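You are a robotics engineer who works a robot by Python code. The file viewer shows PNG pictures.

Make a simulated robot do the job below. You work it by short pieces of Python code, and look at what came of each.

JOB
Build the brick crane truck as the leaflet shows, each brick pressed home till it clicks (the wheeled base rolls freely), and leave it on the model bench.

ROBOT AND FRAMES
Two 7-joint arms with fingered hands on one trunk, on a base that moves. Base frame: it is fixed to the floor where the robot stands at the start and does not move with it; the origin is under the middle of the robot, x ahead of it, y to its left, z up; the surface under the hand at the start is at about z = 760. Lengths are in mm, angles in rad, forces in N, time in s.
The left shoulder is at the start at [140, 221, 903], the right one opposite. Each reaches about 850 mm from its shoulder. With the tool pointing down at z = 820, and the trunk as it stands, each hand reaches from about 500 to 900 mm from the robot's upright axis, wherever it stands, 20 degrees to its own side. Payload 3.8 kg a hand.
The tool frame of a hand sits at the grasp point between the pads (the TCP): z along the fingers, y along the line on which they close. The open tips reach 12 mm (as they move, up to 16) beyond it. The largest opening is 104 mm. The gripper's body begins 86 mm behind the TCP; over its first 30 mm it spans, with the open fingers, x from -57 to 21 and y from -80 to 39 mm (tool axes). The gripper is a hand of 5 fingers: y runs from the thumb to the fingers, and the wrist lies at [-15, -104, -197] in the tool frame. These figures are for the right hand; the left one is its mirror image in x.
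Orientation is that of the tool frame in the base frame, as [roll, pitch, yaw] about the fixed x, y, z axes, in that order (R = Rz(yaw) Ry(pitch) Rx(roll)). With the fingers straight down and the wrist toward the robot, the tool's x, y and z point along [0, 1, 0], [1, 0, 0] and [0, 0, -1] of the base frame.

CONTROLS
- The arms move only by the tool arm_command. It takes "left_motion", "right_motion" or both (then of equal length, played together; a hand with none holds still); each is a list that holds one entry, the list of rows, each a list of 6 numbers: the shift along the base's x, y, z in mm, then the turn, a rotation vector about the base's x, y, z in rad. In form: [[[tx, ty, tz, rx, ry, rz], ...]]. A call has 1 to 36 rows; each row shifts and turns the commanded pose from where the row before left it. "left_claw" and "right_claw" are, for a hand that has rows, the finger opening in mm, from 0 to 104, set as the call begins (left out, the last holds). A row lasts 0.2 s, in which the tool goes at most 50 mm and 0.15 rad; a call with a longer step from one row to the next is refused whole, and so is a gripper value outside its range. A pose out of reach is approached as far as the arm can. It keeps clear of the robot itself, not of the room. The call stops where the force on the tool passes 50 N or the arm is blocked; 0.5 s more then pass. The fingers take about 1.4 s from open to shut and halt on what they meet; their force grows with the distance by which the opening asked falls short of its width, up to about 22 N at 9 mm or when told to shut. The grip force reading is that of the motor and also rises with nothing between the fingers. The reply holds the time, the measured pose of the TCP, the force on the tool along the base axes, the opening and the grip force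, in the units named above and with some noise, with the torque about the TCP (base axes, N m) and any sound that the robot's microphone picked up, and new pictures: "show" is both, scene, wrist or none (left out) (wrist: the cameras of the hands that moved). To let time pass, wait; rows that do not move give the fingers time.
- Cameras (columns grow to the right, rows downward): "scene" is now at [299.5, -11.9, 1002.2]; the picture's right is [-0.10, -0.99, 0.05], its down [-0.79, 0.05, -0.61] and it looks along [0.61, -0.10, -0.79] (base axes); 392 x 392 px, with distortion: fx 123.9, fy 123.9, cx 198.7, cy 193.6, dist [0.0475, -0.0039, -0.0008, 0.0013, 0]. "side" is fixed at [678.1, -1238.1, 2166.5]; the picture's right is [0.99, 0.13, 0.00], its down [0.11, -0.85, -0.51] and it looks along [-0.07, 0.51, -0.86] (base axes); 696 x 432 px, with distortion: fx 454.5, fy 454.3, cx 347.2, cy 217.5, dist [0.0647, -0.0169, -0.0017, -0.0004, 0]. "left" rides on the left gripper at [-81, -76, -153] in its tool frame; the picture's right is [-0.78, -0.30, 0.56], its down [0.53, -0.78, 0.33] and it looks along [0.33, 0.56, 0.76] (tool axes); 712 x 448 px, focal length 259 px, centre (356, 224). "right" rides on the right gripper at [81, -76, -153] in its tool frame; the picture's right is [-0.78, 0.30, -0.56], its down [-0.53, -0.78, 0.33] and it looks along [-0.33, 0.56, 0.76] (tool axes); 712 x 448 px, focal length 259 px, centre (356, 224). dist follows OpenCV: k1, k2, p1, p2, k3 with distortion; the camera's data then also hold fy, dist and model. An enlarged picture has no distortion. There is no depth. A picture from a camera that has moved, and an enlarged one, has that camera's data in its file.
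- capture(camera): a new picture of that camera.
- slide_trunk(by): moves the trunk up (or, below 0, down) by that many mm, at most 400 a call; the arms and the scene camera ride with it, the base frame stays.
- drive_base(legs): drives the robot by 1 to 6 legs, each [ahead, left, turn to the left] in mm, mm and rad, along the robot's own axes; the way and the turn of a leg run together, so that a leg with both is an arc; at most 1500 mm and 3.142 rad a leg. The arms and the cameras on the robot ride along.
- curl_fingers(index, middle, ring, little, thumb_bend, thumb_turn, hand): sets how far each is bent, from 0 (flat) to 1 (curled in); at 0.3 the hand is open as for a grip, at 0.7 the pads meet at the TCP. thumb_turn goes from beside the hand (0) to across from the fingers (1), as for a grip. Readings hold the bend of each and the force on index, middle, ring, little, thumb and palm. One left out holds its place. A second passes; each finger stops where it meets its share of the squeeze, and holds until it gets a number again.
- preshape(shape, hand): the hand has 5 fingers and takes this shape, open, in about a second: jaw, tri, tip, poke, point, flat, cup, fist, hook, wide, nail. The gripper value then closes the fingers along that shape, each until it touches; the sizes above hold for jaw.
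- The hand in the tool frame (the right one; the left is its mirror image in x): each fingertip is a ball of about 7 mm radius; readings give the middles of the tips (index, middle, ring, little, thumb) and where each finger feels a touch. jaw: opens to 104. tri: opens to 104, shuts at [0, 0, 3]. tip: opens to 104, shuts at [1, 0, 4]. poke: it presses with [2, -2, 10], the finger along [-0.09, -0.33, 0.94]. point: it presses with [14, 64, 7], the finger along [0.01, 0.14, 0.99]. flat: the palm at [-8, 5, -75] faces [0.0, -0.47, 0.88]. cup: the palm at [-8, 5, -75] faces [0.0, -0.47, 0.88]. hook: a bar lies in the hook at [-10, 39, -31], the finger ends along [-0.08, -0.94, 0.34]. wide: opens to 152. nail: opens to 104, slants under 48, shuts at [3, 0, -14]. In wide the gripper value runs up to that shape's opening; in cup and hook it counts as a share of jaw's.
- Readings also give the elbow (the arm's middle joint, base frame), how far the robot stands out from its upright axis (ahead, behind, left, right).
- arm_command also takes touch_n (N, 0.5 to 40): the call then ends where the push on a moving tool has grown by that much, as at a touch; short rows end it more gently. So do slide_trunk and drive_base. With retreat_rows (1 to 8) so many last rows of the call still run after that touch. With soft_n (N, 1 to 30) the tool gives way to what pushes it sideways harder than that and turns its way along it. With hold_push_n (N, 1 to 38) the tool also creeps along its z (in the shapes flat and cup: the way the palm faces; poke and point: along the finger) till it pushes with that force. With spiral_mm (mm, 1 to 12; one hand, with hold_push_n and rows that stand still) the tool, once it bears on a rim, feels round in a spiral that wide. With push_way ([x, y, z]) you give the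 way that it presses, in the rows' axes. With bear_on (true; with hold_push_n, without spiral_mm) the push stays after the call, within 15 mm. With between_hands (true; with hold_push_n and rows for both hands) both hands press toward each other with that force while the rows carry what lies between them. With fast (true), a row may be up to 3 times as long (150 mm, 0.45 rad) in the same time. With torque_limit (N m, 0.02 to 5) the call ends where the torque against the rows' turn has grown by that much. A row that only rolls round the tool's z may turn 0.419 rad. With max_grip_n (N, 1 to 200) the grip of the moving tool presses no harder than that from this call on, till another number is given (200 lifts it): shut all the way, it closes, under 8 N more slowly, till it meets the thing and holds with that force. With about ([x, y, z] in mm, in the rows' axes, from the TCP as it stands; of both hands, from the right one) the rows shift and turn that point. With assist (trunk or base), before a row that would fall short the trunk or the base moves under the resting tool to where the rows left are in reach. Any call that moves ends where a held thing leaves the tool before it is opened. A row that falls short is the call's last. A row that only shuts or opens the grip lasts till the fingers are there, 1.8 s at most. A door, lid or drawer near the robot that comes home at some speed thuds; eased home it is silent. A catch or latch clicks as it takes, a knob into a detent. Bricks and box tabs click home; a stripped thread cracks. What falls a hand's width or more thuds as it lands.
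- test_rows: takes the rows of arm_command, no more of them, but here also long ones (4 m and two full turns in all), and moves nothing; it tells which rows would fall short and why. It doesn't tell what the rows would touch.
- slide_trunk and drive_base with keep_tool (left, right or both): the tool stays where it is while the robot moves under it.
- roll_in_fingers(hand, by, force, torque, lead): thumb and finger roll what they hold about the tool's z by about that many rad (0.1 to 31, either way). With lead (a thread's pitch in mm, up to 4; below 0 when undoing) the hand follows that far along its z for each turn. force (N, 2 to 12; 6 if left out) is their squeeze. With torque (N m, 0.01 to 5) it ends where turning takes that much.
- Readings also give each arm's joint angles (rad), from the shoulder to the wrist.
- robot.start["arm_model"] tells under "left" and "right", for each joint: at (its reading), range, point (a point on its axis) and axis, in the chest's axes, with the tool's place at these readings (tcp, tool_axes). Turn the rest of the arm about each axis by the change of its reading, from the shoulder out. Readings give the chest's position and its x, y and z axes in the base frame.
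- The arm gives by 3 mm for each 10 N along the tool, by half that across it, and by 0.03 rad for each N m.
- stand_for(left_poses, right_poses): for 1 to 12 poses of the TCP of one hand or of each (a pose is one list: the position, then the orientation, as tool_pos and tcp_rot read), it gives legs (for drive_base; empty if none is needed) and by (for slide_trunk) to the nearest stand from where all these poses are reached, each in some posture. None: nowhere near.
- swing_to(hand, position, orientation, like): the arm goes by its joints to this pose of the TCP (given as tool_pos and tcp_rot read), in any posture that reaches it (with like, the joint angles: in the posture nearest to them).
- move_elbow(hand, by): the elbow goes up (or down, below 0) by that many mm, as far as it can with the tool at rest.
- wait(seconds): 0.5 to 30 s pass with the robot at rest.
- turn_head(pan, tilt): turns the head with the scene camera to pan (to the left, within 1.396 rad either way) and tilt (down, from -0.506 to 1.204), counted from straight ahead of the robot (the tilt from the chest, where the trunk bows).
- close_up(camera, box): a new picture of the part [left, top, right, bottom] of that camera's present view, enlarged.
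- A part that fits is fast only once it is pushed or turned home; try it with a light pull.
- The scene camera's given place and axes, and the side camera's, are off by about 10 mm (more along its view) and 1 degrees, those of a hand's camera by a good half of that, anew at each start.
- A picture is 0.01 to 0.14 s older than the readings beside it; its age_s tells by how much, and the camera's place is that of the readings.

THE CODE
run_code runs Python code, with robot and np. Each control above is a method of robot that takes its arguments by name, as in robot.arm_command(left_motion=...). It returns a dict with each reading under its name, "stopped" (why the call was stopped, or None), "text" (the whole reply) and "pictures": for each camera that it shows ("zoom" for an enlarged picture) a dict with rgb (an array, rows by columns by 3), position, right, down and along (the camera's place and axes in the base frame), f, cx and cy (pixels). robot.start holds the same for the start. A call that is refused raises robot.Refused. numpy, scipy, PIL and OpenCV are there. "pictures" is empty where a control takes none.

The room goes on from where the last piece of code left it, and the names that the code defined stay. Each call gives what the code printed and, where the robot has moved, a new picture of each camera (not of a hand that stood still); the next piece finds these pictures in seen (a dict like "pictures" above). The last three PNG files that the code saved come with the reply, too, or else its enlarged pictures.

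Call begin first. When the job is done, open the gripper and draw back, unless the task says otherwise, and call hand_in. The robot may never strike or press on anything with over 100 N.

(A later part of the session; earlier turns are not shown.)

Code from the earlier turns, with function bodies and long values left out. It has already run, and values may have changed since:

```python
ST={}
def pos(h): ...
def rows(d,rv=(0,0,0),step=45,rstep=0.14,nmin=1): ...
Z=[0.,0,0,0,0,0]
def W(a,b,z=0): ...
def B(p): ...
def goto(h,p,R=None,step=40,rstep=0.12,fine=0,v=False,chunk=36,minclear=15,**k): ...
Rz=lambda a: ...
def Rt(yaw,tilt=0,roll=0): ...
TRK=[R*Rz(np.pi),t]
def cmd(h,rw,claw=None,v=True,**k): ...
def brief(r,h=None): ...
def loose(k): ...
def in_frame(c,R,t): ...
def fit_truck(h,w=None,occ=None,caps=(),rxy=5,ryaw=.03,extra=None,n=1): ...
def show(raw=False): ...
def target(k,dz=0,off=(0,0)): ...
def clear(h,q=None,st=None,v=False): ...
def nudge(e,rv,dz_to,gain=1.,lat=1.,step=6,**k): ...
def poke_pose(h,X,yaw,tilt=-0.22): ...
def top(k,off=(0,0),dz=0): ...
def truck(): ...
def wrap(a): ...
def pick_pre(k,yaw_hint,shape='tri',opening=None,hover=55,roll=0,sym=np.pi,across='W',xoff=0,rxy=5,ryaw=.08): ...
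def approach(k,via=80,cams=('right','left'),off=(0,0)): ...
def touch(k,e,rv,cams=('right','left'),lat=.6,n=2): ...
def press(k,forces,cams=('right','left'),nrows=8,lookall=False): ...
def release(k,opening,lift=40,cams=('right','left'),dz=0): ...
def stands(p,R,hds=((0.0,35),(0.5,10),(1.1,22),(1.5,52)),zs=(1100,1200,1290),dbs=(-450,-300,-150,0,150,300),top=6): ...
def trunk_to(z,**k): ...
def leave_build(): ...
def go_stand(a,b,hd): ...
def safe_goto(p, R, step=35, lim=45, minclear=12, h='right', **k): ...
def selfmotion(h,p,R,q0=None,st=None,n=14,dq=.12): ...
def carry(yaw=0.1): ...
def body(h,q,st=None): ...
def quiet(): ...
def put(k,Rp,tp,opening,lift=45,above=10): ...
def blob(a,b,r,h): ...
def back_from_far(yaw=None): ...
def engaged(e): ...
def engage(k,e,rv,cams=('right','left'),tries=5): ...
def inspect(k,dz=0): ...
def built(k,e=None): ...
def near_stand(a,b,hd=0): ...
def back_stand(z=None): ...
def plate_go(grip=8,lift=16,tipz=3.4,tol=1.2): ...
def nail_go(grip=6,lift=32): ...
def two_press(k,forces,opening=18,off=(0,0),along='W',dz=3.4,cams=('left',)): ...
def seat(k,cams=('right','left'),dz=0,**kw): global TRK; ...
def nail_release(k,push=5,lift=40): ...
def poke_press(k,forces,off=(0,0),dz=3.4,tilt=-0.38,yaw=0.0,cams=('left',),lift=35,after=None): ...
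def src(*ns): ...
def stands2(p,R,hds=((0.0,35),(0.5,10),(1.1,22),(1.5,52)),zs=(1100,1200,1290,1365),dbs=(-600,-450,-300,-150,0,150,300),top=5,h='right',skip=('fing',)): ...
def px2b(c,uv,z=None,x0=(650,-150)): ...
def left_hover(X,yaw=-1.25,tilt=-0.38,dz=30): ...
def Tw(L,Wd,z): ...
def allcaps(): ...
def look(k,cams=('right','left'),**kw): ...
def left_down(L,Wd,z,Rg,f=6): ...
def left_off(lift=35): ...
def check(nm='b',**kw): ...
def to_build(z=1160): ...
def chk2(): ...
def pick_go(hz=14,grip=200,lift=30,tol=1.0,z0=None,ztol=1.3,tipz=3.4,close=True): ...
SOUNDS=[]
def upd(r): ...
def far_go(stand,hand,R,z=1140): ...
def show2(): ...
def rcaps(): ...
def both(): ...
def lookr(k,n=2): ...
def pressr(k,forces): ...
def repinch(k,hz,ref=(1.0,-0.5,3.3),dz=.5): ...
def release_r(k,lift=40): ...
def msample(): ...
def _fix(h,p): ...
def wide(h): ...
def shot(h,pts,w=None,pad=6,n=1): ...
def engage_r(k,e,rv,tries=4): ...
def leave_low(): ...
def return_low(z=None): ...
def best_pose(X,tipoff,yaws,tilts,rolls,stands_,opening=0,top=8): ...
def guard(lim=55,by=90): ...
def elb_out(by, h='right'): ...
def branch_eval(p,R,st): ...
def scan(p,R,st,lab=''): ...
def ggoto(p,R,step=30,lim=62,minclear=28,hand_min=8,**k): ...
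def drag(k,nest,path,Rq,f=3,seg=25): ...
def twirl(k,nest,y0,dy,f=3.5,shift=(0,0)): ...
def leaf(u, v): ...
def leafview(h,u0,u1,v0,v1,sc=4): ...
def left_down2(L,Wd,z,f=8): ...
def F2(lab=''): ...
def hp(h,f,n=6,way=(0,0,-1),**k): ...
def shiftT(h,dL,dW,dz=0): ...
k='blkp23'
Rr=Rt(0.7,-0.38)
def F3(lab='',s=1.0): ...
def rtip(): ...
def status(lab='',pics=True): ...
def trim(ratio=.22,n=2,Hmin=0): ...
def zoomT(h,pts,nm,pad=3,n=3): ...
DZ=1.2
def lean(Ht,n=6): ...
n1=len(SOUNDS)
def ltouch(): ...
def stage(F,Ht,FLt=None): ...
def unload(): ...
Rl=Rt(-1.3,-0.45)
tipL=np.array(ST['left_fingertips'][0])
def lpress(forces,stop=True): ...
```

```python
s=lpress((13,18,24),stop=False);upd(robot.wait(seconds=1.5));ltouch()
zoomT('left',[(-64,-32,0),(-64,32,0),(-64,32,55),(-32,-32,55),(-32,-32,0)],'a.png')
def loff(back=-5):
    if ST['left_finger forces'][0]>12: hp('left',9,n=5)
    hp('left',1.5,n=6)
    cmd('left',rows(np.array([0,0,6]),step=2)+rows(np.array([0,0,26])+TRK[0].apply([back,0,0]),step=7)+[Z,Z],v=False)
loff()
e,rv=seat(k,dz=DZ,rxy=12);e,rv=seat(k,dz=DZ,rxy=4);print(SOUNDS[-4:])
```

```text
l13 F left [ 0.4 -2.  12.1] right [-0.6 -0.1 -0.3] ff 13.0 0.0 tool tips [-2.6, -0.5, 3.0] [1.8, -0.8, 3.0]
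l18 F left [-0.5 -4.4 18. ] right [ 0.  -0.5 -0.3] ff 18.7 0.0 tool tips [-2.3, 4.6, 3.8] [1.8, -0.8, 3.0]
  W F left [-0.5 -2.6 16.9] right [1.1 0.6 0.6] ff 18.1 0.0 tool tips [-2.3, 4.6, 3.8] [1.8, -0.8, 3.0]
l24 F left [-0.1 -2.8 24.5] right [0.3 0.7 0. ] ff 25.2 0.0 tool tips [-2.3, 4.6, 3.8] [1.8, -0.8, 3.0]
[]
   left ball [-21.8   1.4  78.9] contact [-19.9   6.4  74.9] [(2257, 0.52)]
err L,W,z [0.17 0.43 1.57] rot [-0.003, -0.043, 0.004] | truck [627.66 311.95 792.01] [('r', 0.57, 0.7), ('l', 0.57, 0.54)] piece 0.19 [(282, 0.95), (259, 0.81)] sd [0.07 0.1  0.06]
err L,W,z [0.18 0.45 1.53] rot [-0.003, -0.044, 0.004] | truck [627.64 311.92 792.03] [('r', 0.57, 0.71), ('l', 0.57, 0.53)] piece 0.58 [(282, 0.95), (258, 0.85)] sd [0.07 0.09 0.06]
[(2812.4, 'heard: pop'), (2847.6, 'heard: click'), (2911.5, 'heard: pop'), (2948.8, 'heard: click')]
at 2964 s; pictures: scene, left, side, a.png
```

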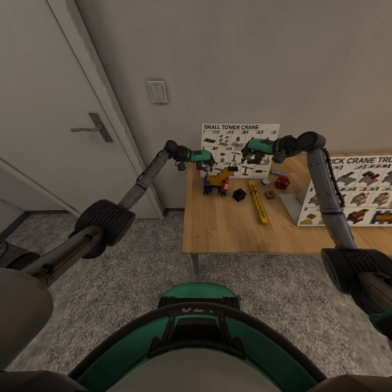

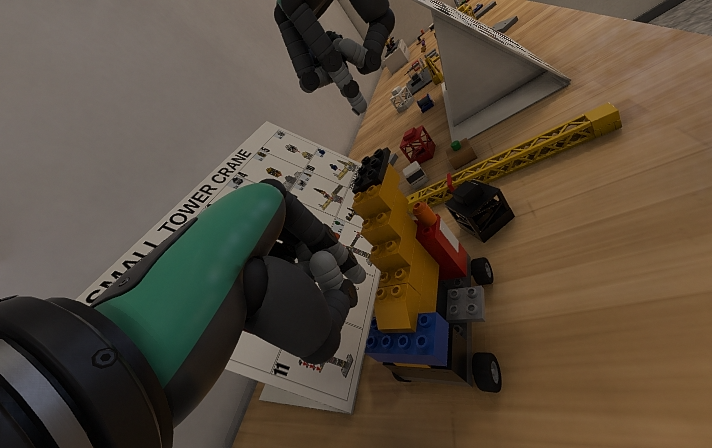

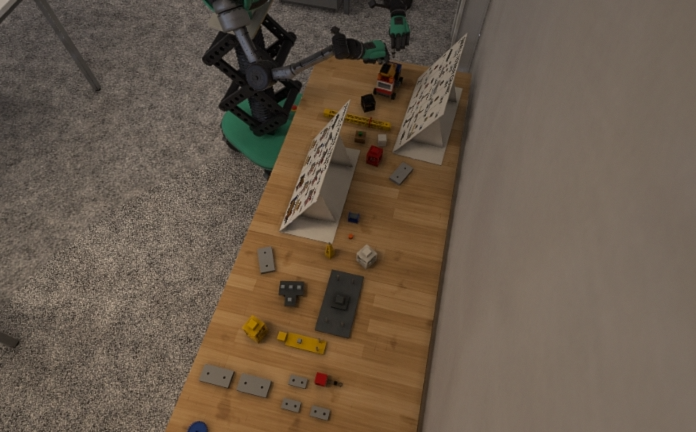

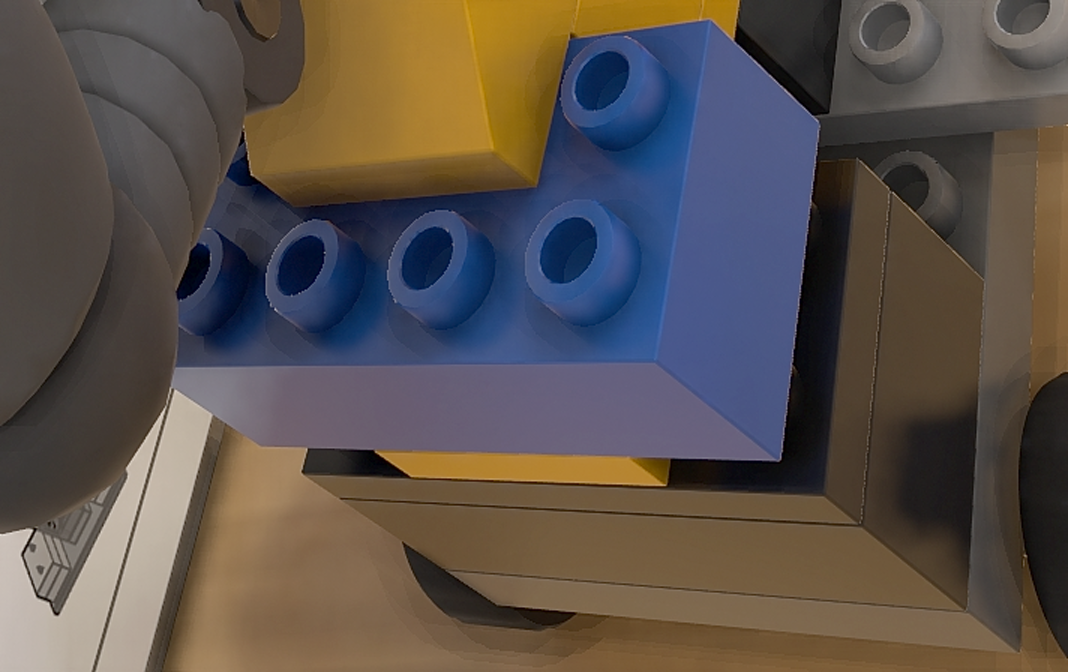

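```python
Rl=Rt(-1.3,-0.55);tipL=np.array(ST['left_fingertips'][0])
goto('left',Tw(-10,0,122)-Rl.apply(tipL),Rl,step=12);goto('left',Tw(4,1,116)-Rl.apply(tipL),Rl,step=8);cmd('left',[Z]*2,v=False)
left_down2(6.5,1.0,99.5)
hp('left',5,n=5);FL,FR=F3('l5',.6)
if abs(FL[1])>1.5: shiftT('left',0,np.clip(FL[1]/2,-1.2,1.2));F3('  W',.6)
DZ=1.5;e,rv=seat(k,dz=DZ,rxy=10);e,rv=seat(k,dz=DZ,rxy=4);ltouch()
tipR=np.array(ST['right_fingertips'][0])
goto('right',Tw(82,0,160)-Rr.apply(tipR),Rr,step=12);cmd('right',[Z]*2,v=False)
x=rtip();d=np.array([81.,-.2,149])-x;cmd('right',rows(TRK[0].apply(d),step=4)+[Z,Z],v=False)
x=rtip();d=np.array([81.,-.2,146.5])-x;d[:2]*=.7;cmd('right',rows(TRK[0].apply(d),step=3)+[Z,Z],v=False)
x=rtip()
r=cmd('right',rows([0,0,-7],step=.7)+[Z],touch_n=1.2)
FL,FR,e,rv=status('touch')
```

```text
truck by left [626.74 314.   791.91] 0.5 [(2325, 0.53)] move [-2.34 -0.08 -8.13]
left tip off [-1.03 -0.34 -7.89] 0.51 [(2294, 0.53)]
left t 2970.6 B [628.68 309.51 892.8 ] F [-0.5, -0.8, 0.8] M [0.02, -0.01, -0.01] open 0.0 ff [1.0, 0.0, 0.0, 0.1, 0.0, 0.0] stop: stopped in row 9 (left hand): the force on the tool changed by as much as was asked; the commanded pose now lies on the row's line, as far along as the tool got
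tip in truck [ 8.5  3.1 98.3] [625.6  314.49 792.72] [(2312, 0.5)]
l5 F left [ 0.1 -1.   4.9] right [-0.4 -0.3  0.6] ff 5.1 0.0 tool tips [-1.9, 1.6, 3.9] [1.8, -0.8, 3.0]
err L,W,z [0.15 0.61 1.24] rot [0.002, -0.043, 0.006] | truck [626.42 310.12 791.7 ] [('r', 0.57, 0.71), ('l', 0.45, 0.53)] piece 0.56 [(282, 0.89), (254, 0.6)] sd [0.07 0.11 0.06]
err L,W,z [0.2  0.49 1.32] rot [0.002, -0.044, 0.005] | truck [626.43 310.12 791.7 ] [('r', 0.57, 0.71), ('l', 0.44, 0.52)] piece 0.56 [(282, 0.89), (254, 0.74)] sd [0.07 0.1  0.06]
err L,W,z [0.2  0.49 1.32] rot [0.003, -0.045, 0.005] | truck [626.42 310.12 791.73] [('r', 0.57, 0.71), ('l', 0.44, 0.53)] piece 0.57 [(282, 0.89), (254, 0.74)] sd [0.07 0.1  0.06]
   left ball [  6.1  -0.8 100.4] contact [10.7  3.6 95.6] [(2320, 0.55)]
right tip in truck [ 82.1  -0.5 161.3] [626.9 310.6 791.3] [(2242, 0.64)]
right tip in truck [ 81.    0.2 149.1] [625.1 310.8 792.4] [(2232, 0.66)]
right tip in truck [ 81.4  -0.6 145.6] [626.9 311.1 792. ] [(2201, 0.63)]
right t 2981.6 B [616.57 227.85 937.4 ] F [0.1, 0.2, 1.2] M [0.01, 0.01, 0.01] open 0.5 ff [1.4, 0.0, 0.0, 0.0, 0.0, 0.0] stop: stopped in row 9 (right hand): the force on the tool changed by as much as was asked; the commanded pose now lies on the row's line, as far along as the tool got
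touch F left [ 0.4 -0.4  2. ] right [0.  0.6 0.8] ff 2.0 1.5 tool tips [-1.7, -0.8, 2.8] [2.1, -0.1, 3.3]
right tip in truck [ 79.9  -0.  141.8] [626.  309.5 792.6] [(2189, 0.64)]
err L,W,z [0.21 0.08 1.22] rot [0.005, -0.042, 0.005] | truck [626.   309.51 792.58] [('r', 0.6, 0.65), ('l', 0.48, 0.54)] piece 0.64 [(161, 0.81), (205, 0.85)] sd [0.1  0.14 0.07]
   M1 11 M2 -26 left tip [ 1.3  0.5 97. ]
at 2983 s; pictures: scene, right, left, side, a.png, b.png
```

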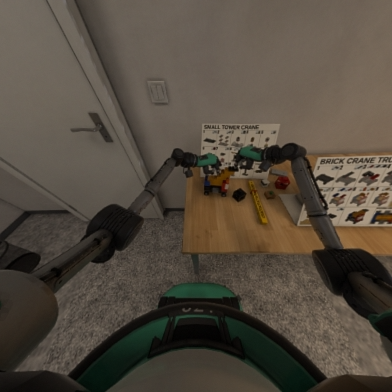

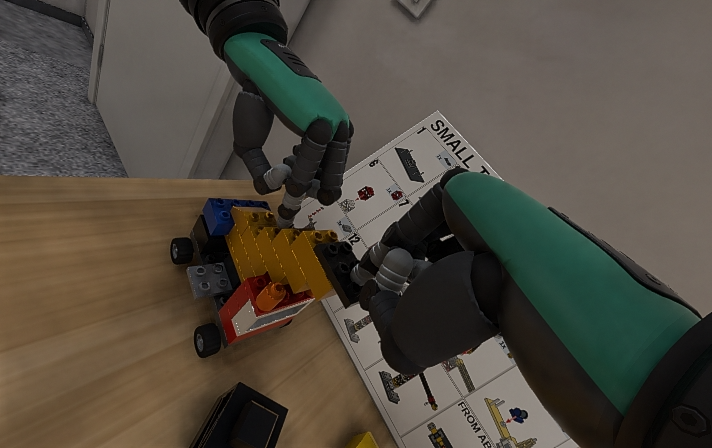

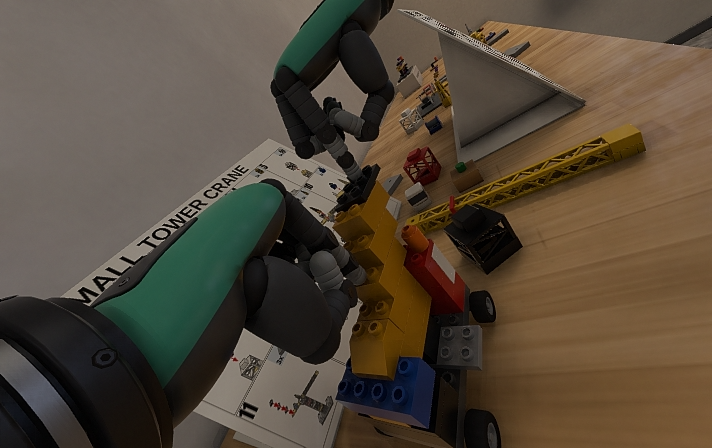

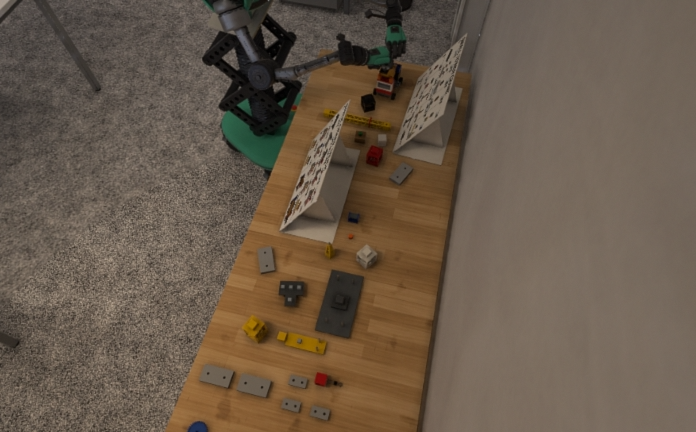

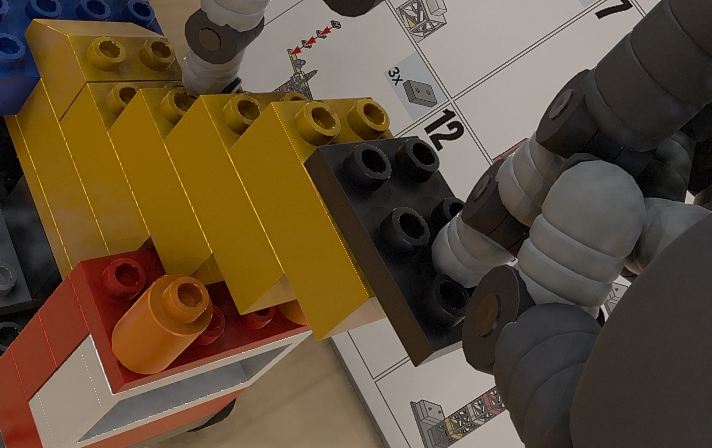

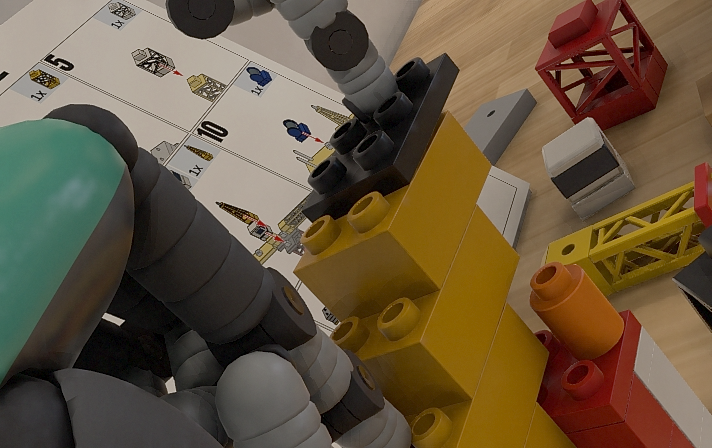

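```python
n1=len(SOUNDS)
def lean2(Ht,n=4):
    for i in range(n):
        FL,FR=F3('  lean',.7);H=(FR[0]-FL[0])/2
        if len(SOUNDS)>n1 or H>Ht-.3: break
        shiftT('right',-np.clip((Ht-H)/1.2,.5,1.1),np.clip(FR[1]/3,-.5,.5) if abs(FR[1])>1.2 else 0)
    return FL,FR,H
ltouch()
hp('left',6,n=5);hp('right',2,n=4);lean2(1.3,3);x=ltouch()
if x is not None and x[0]>2.5:
    for F,Ht,FLt in ((3.5,2.2,8),(5,2.8,None),(6,3.2,None),(7,3.7,None)):
        if FLt: hp('left',FLt,n=4)
        hp('right',F,n=4);FL,FR,H=lean2(Ht)
        print('F',F,'M1 %.0f'%(FR[2]*32-H*51));e,rv=seat(k,dz=1,rxy=6)
        if len(SOUNDS)>n1 or H<Ht-1.2 or FL[2]<5: break
print(SOUNDS[n1:]);ltouch()
zoomT('left',[(32,-16,105),(96,-16,135),(48,16,140),(80,-16,105)],'a.png')
```

```text
left ball [ 3.9  1.1 97.8] contact [ 8.7  4.  94. ] [(2339, 0.55)]
  lean F left [1.  0.2 5.5] right [-0.5 -0.4  2.7] ff 6.1 2.5 tool tips [-1.6, 0.5, 2.9] [2.3, 0.5, 3.9]
   ## SOUND 2987.8 heard: pop
  lean F left [ 2.2 -0.2  6.8] right [-2.4  3.4  2.7] ff 6.7 4.1 tool tips [-2.2, -0.3, 1.6] [3.8, -8.8, -0.8]
   left ball [  3.4   0.1 100.7] contact [ 7.7  4.1 95. ] [(2340, 0.4)]
   ## SOUND 2989.4 heard: click
  lean F left [-4.1 -0.4  6.5] right [ 3.8 -0.9  2. ] ff 7.5 4.9 tool tips [-1.9, 2.1, 3.9] [2.6, -1.3, 2.9]
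F 3.5 M1 -139
err L,W,z [-2.13 -0.06  3.19] rot [-0.019, -0.0, 0.004] | truck [626.23 308.64 791.38] [('r', 0.53, 0.64), ('l', 0.43, 0.48)] piece 0.08 [(159, 0.41), (205, 0.41)] sd [0.18 0.27 0.13]
[(2987.8, 'heard: pop'), (2989.4, 'heard: click')]
   left ball [ 4.1  1.1 98.1] contact [ 9.3  5.2 94.8] [(2364, 0.48)]
at 2992 s; pictures: scene, side, a.png
```

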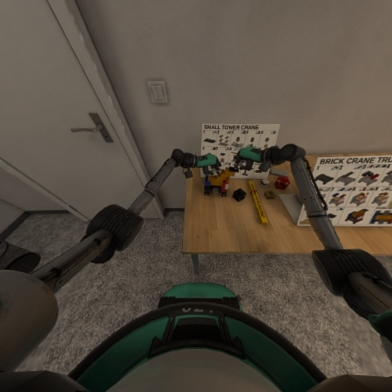

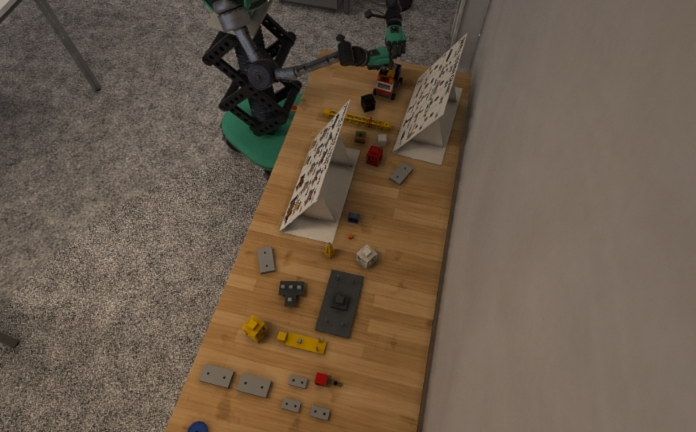

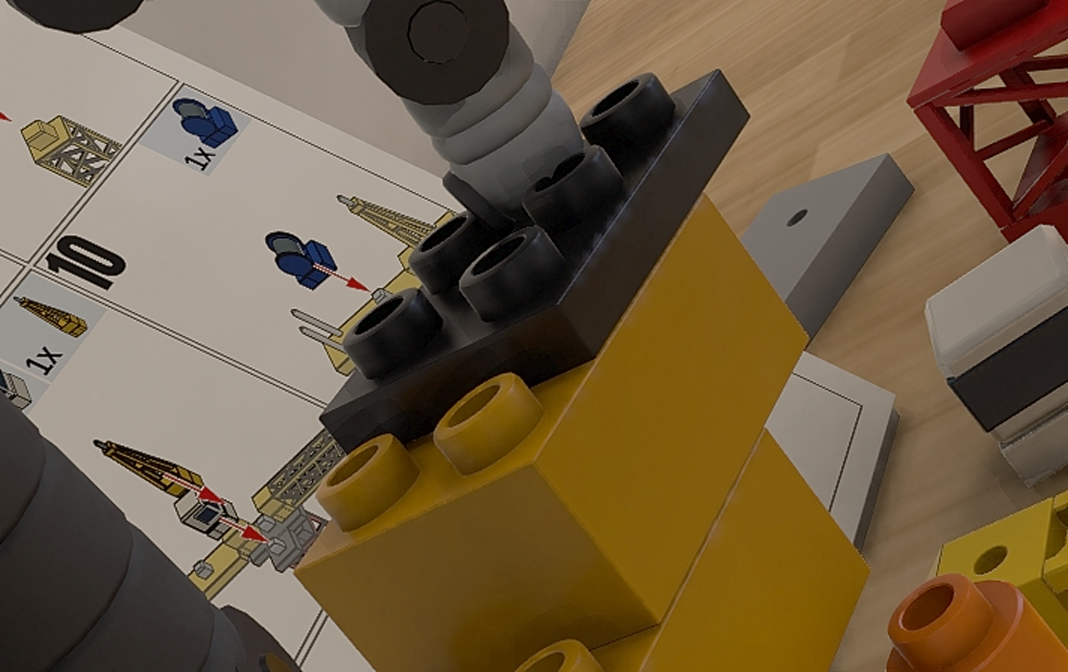

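```python
e,rv=seat(k,dz=.6,rxy=8);e,rv=seat(k,dz=.6,rxy=4)
print([l for l in LAST['text'].split('\n') if 'heard' in l] if 'LAST' in globals() else '')
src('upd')
zoomT('left',[(0,-16,68),(64,-16,128),(16,0,112),(32,-16,68)],'a.png')
zoomT('right',[(0,-16,68),(80,-16,132),(16,-16,112),(48,-16,68)],'b.png')
show();zoomT('left',[(0,-16,68),(64,-16,128),(16,0,112),(32,-16,68)],'b.png');zoomT('right',[(0,-16,68),(80,-16,132),(16,-16,112),(48,-16,68)],'c.png')
```

```text
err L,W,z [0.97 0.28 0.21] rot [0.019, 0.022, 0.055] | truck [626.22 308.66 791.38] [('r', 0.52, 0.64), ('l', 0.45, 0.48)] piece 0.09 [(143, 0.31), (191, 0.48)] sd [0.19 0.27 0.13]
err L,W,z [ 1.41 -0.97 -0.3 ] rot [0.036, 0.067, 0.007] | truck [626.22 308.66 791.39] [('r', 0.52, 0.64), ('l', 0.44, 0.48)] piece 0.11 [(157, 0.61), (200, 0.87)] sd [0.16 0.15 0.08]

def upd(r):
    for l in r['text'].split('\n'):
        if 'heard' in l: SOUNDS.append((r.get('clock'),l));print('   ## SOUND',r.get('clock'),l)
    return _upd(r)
at 2992 s; pictures: a.png, b.png, c.png
```

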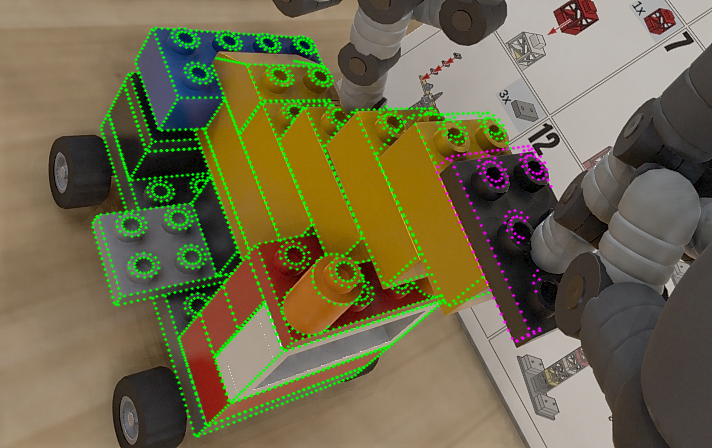

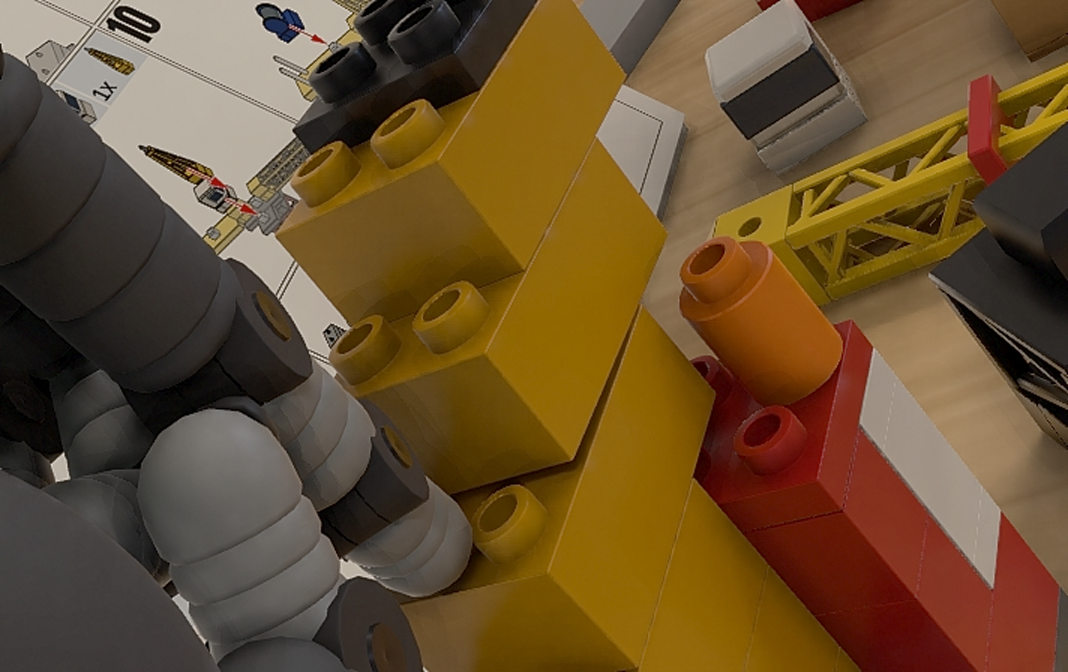

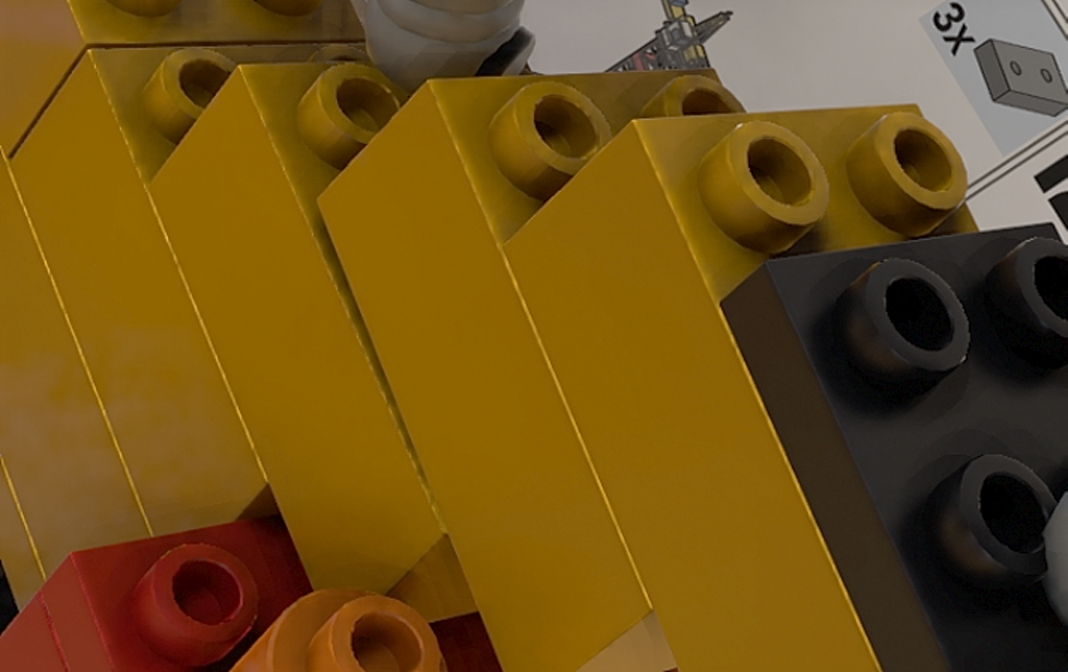

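```python
n2=len(SOUNDS)
cmd('right',rows(np.array([0,0,2.5])+TRK[0].apply([1.0,0,0]),nmin=3)+rows([0,0,6],step=2)+rows([0,0,22],step=8),v=False)
F3('right off',.5)
loff(back=-3)
goto('right',pos('right')+TRK[0].apply([30,-10,12]),None,step=15)
R1,t1,c,sc,info=fit_truck('right',None,None,allcaps(),rxy=10);TRK=[Rz(R1.as_euler('ZYX')[0]),np.r_[t1[:2],TRK[1][2]]];print(B(t1),sc,info)
Rl=Rt(-1.3,-0.55);tipL=np.array(ST['left_fingertips'][0])
goto('left',Tw(8,0,140)-Rl.apply(tipL),Rl,step=10);goto('left',Tw(21,0,140)-Rl.apply(tipL),Rl,step=10);cmd('left',[Z]*2,v=False)
left_down2(24,0.,120.3)
s=lpress((4,7,10,13,16,20));ltouch();print(SOUNDS[n2:])
zoomT('left',[(0,-16,68),(64,-16,128),(16,0,112),(32,-16,68)],'a.png');zoomT('right',[(0,-16,68),(80,-16,132),(16,-16,112),(48,-16,68)],'b.png')
```

```text
right off F left [ 0.8 -1.8  5.8] right [-0.7 -0.1  0.8] ff 7.0 0.0 tool tips [-2.0, 5.0, 4.1] [2.3, -0.4, 2.8]
[624.51 307.8  792.36] 0.42 [(2260, 0.62)]
truck by left [625.02 308.92 793.13] 0.39 [(1975, 0.55)] move [  0.15  -1.8  -11.11]
left tip off [ 0.13  1.14 -9.08] 0.42 [(1953, 0.56)]
left t 3006.1 B [626.1  287.59 912.7 ] F [1.0, -0.8, 1.0] M [-0.03, 0.03, 0.01] open 0.0 ff [0.5, 0.1, 0.1, 0.0, 0.1, 0.0] stop: stopped in row 11 (left hand): the force on the tool changed by as much as was asked; the commanded pose now lies on the row's line, as far along as the tool got
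tip in truck [ 25.    0.9 118.8] [625.83 309.42 792.27] [(1965, 0.55)]
l4 F left [1.1 0.6 3.5] right [ 0.3 -0.5  0.6] ff 4.2 0.0 tool tips [-2.9, 1.2, 2.7] [2.3, -0.4, 2.8]
l7 F left [-0.2 -1.3  8. ] right [ 0.4 -0.5  0.1] ff 7.0 0.0 tool tips [-1.7, 1.0, 3.2] [2.3, -0.4, 2.8]
l10 F left [ 0.7  0.6 10.1] right [0.2 0.9 0. ] ff 11.3 0.0 tool tips [-2.2, 0.2, 3.1] [2.3, -0.4, 2.8]
   ## SOUND 3014.7 heard: click
l13 F left [-0.1 -2.2 13. ] right [-0.6 -0.6  0. ] ff 13.4 0.0 tool tips [-1.5, 2.9, 3.2] [2.3, -0.4, 2.8]
[(3014.7, 'heard: click')]
   left ball [ 24.4   0.9 117.1] contact [ 28.5   5.3 112.2] [(1940, 0.56)]
[(3014.7, 'heard: click')]
at 3015 s; pictures: scene, right, left, side, a.png, b.png
```

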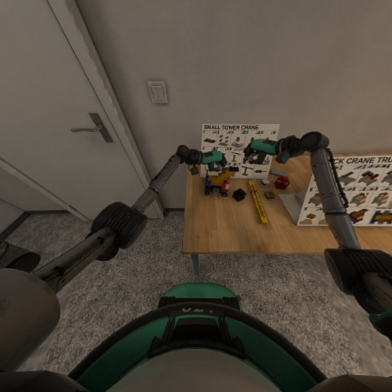

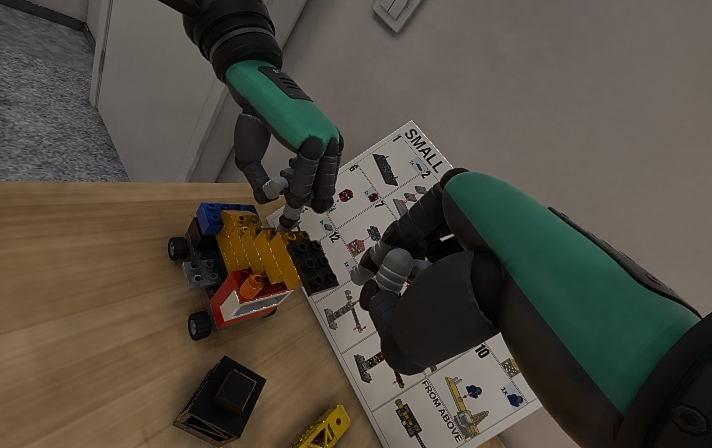

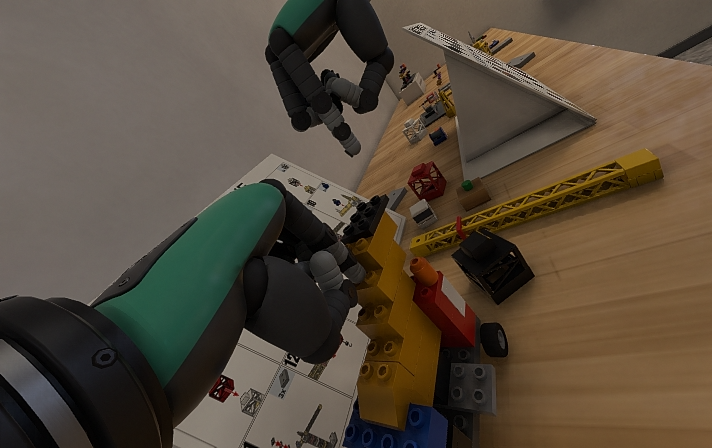

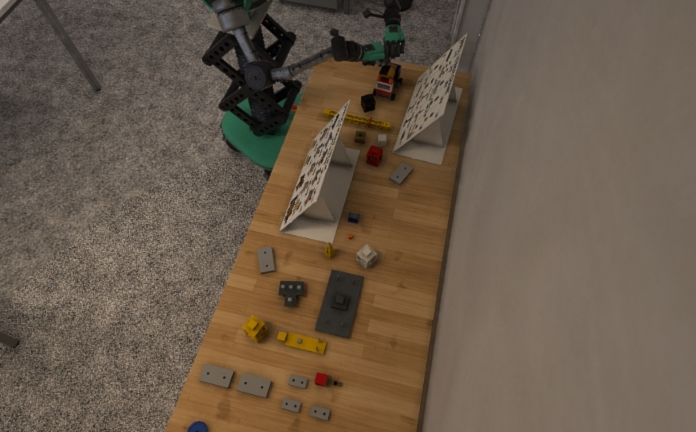

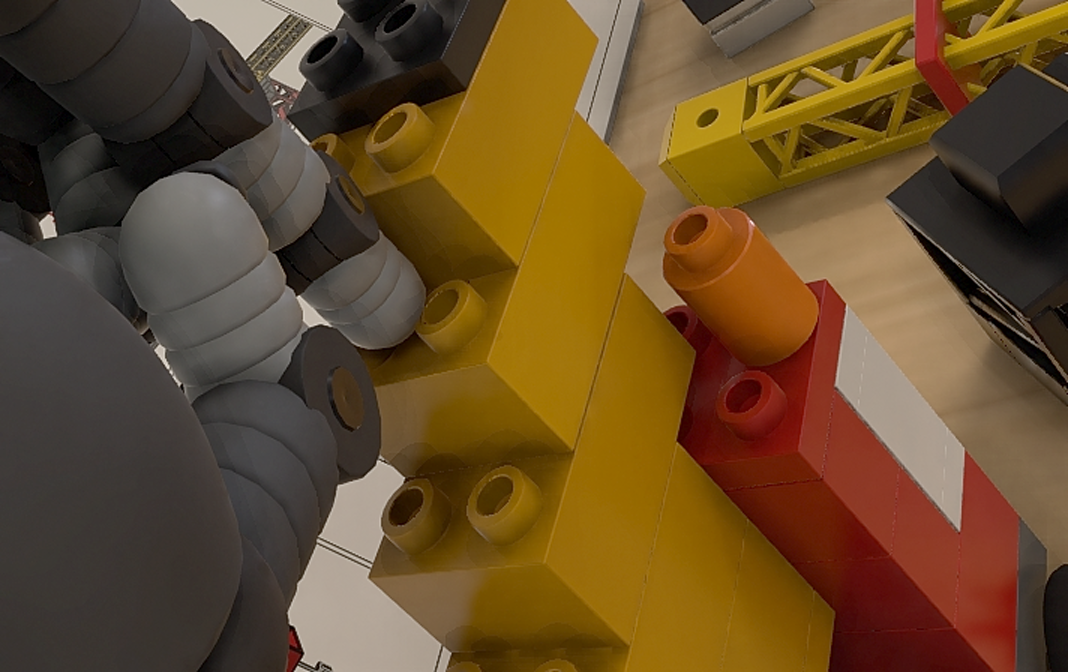

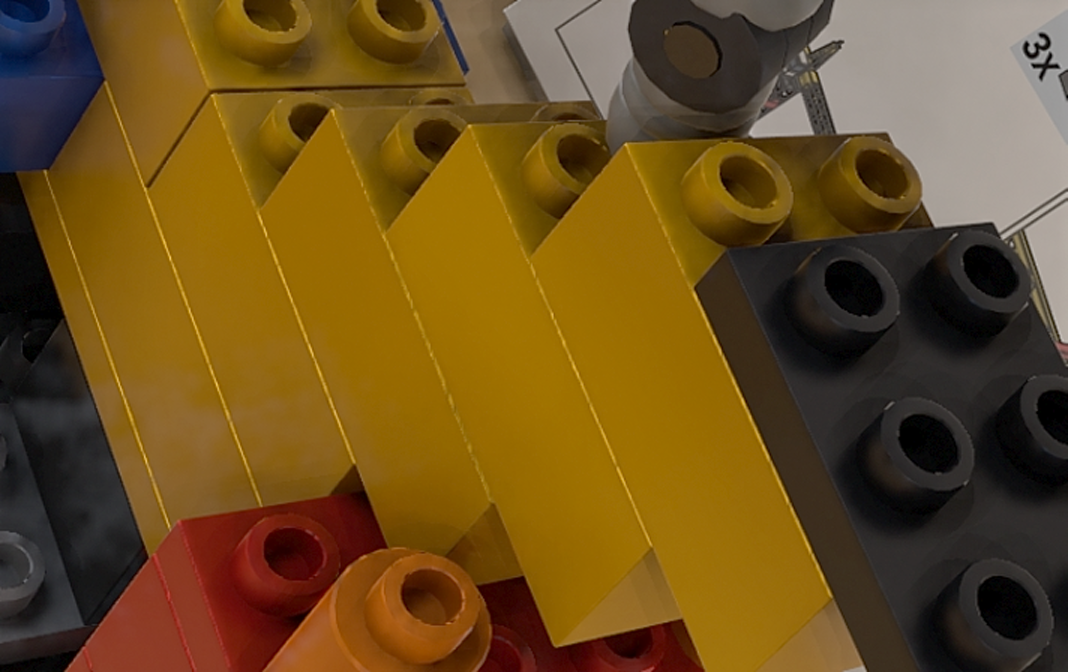

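```python
shiftT('left',0,-1.0);F3('W',.5)
s=lpress((17,),stop=False);ltouch()
zoomT('left',[(0,-16,68),(64,-16,128),(16,0,112),(32,-16,68)],'a.png')
loff(back=-6)
R1,t1,c,sc,info=fit_truck('right',None,None,allcaps(),rxy=10);TRK=[Rz(R1.as_euler('ZYX')[0]),np.r_[t1[:2],TRK[1][2]]];print(B(t1),sc,info)
DZ=.5;e,rv=seat(k,dz=DZ,rxy=5);e,rv=seat(k,dz=DZ,rxy=4)
zoomT('left',[(0,-16,68),(64,-16,128),(16,0,112),(32,-16,68)],'b.png')
zoomT('left',[(32,-16,105),(96,-16,135),(48,16,140),(80,-16,105)],'c.png');print(SOUNDS[n2:])
```

```text
W F left [ 0.4  1.2 12.6] right [0.6 0.7 0.1] ff 13.6 0.0 tool tips [-2.0, 0.4, 2.8] [2.3, -0.4, 2.8]
l17 F left [-0.6  0.3 15.3] right [-0.7  0.2  0.3] ff 17.2 0.0 tool tips [-1.8, 0.5, 3.9] [2.3, -0.4, 2.8]
[]
   left ball [ 23.9   3.4 116. ] contact [ 26.1   5.6 112.3] [(1994, 0.59)]
   ## SOUND 3020.1 heard: pop, click
[624.95 305.91 791.08] 0.42 [(2259, 0.6)]
err L,W,z [ 0.47 -0.04  0.32] rot [0.034, 0.006, 0.0] | truck [624.87 305.81 791.18] [('r', 0.5, 0.65), ('l', 0.58, 0.59)] piece 0.61 [(282, 0.98), (261, 0.96)] sd [0.06 0.09 0.06]
err L,W,z [ 0.49 -0.03  0.32] rot [0.033, 0.006, 0.0] | truck [624.87 305.81 791.18] [('r', 0.5, 0.66), ('l', 0.58, 0.59)] piece 0.61 [(282, 0.98), (261, 0.95)] sd [0.06 0.09 0.06]
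[(3014.7, 'heard: click'), (3020.1, 'heard: pop, click')]
at 3023 s; pictures: scene, left, side, a.png, b.png, c.png
```

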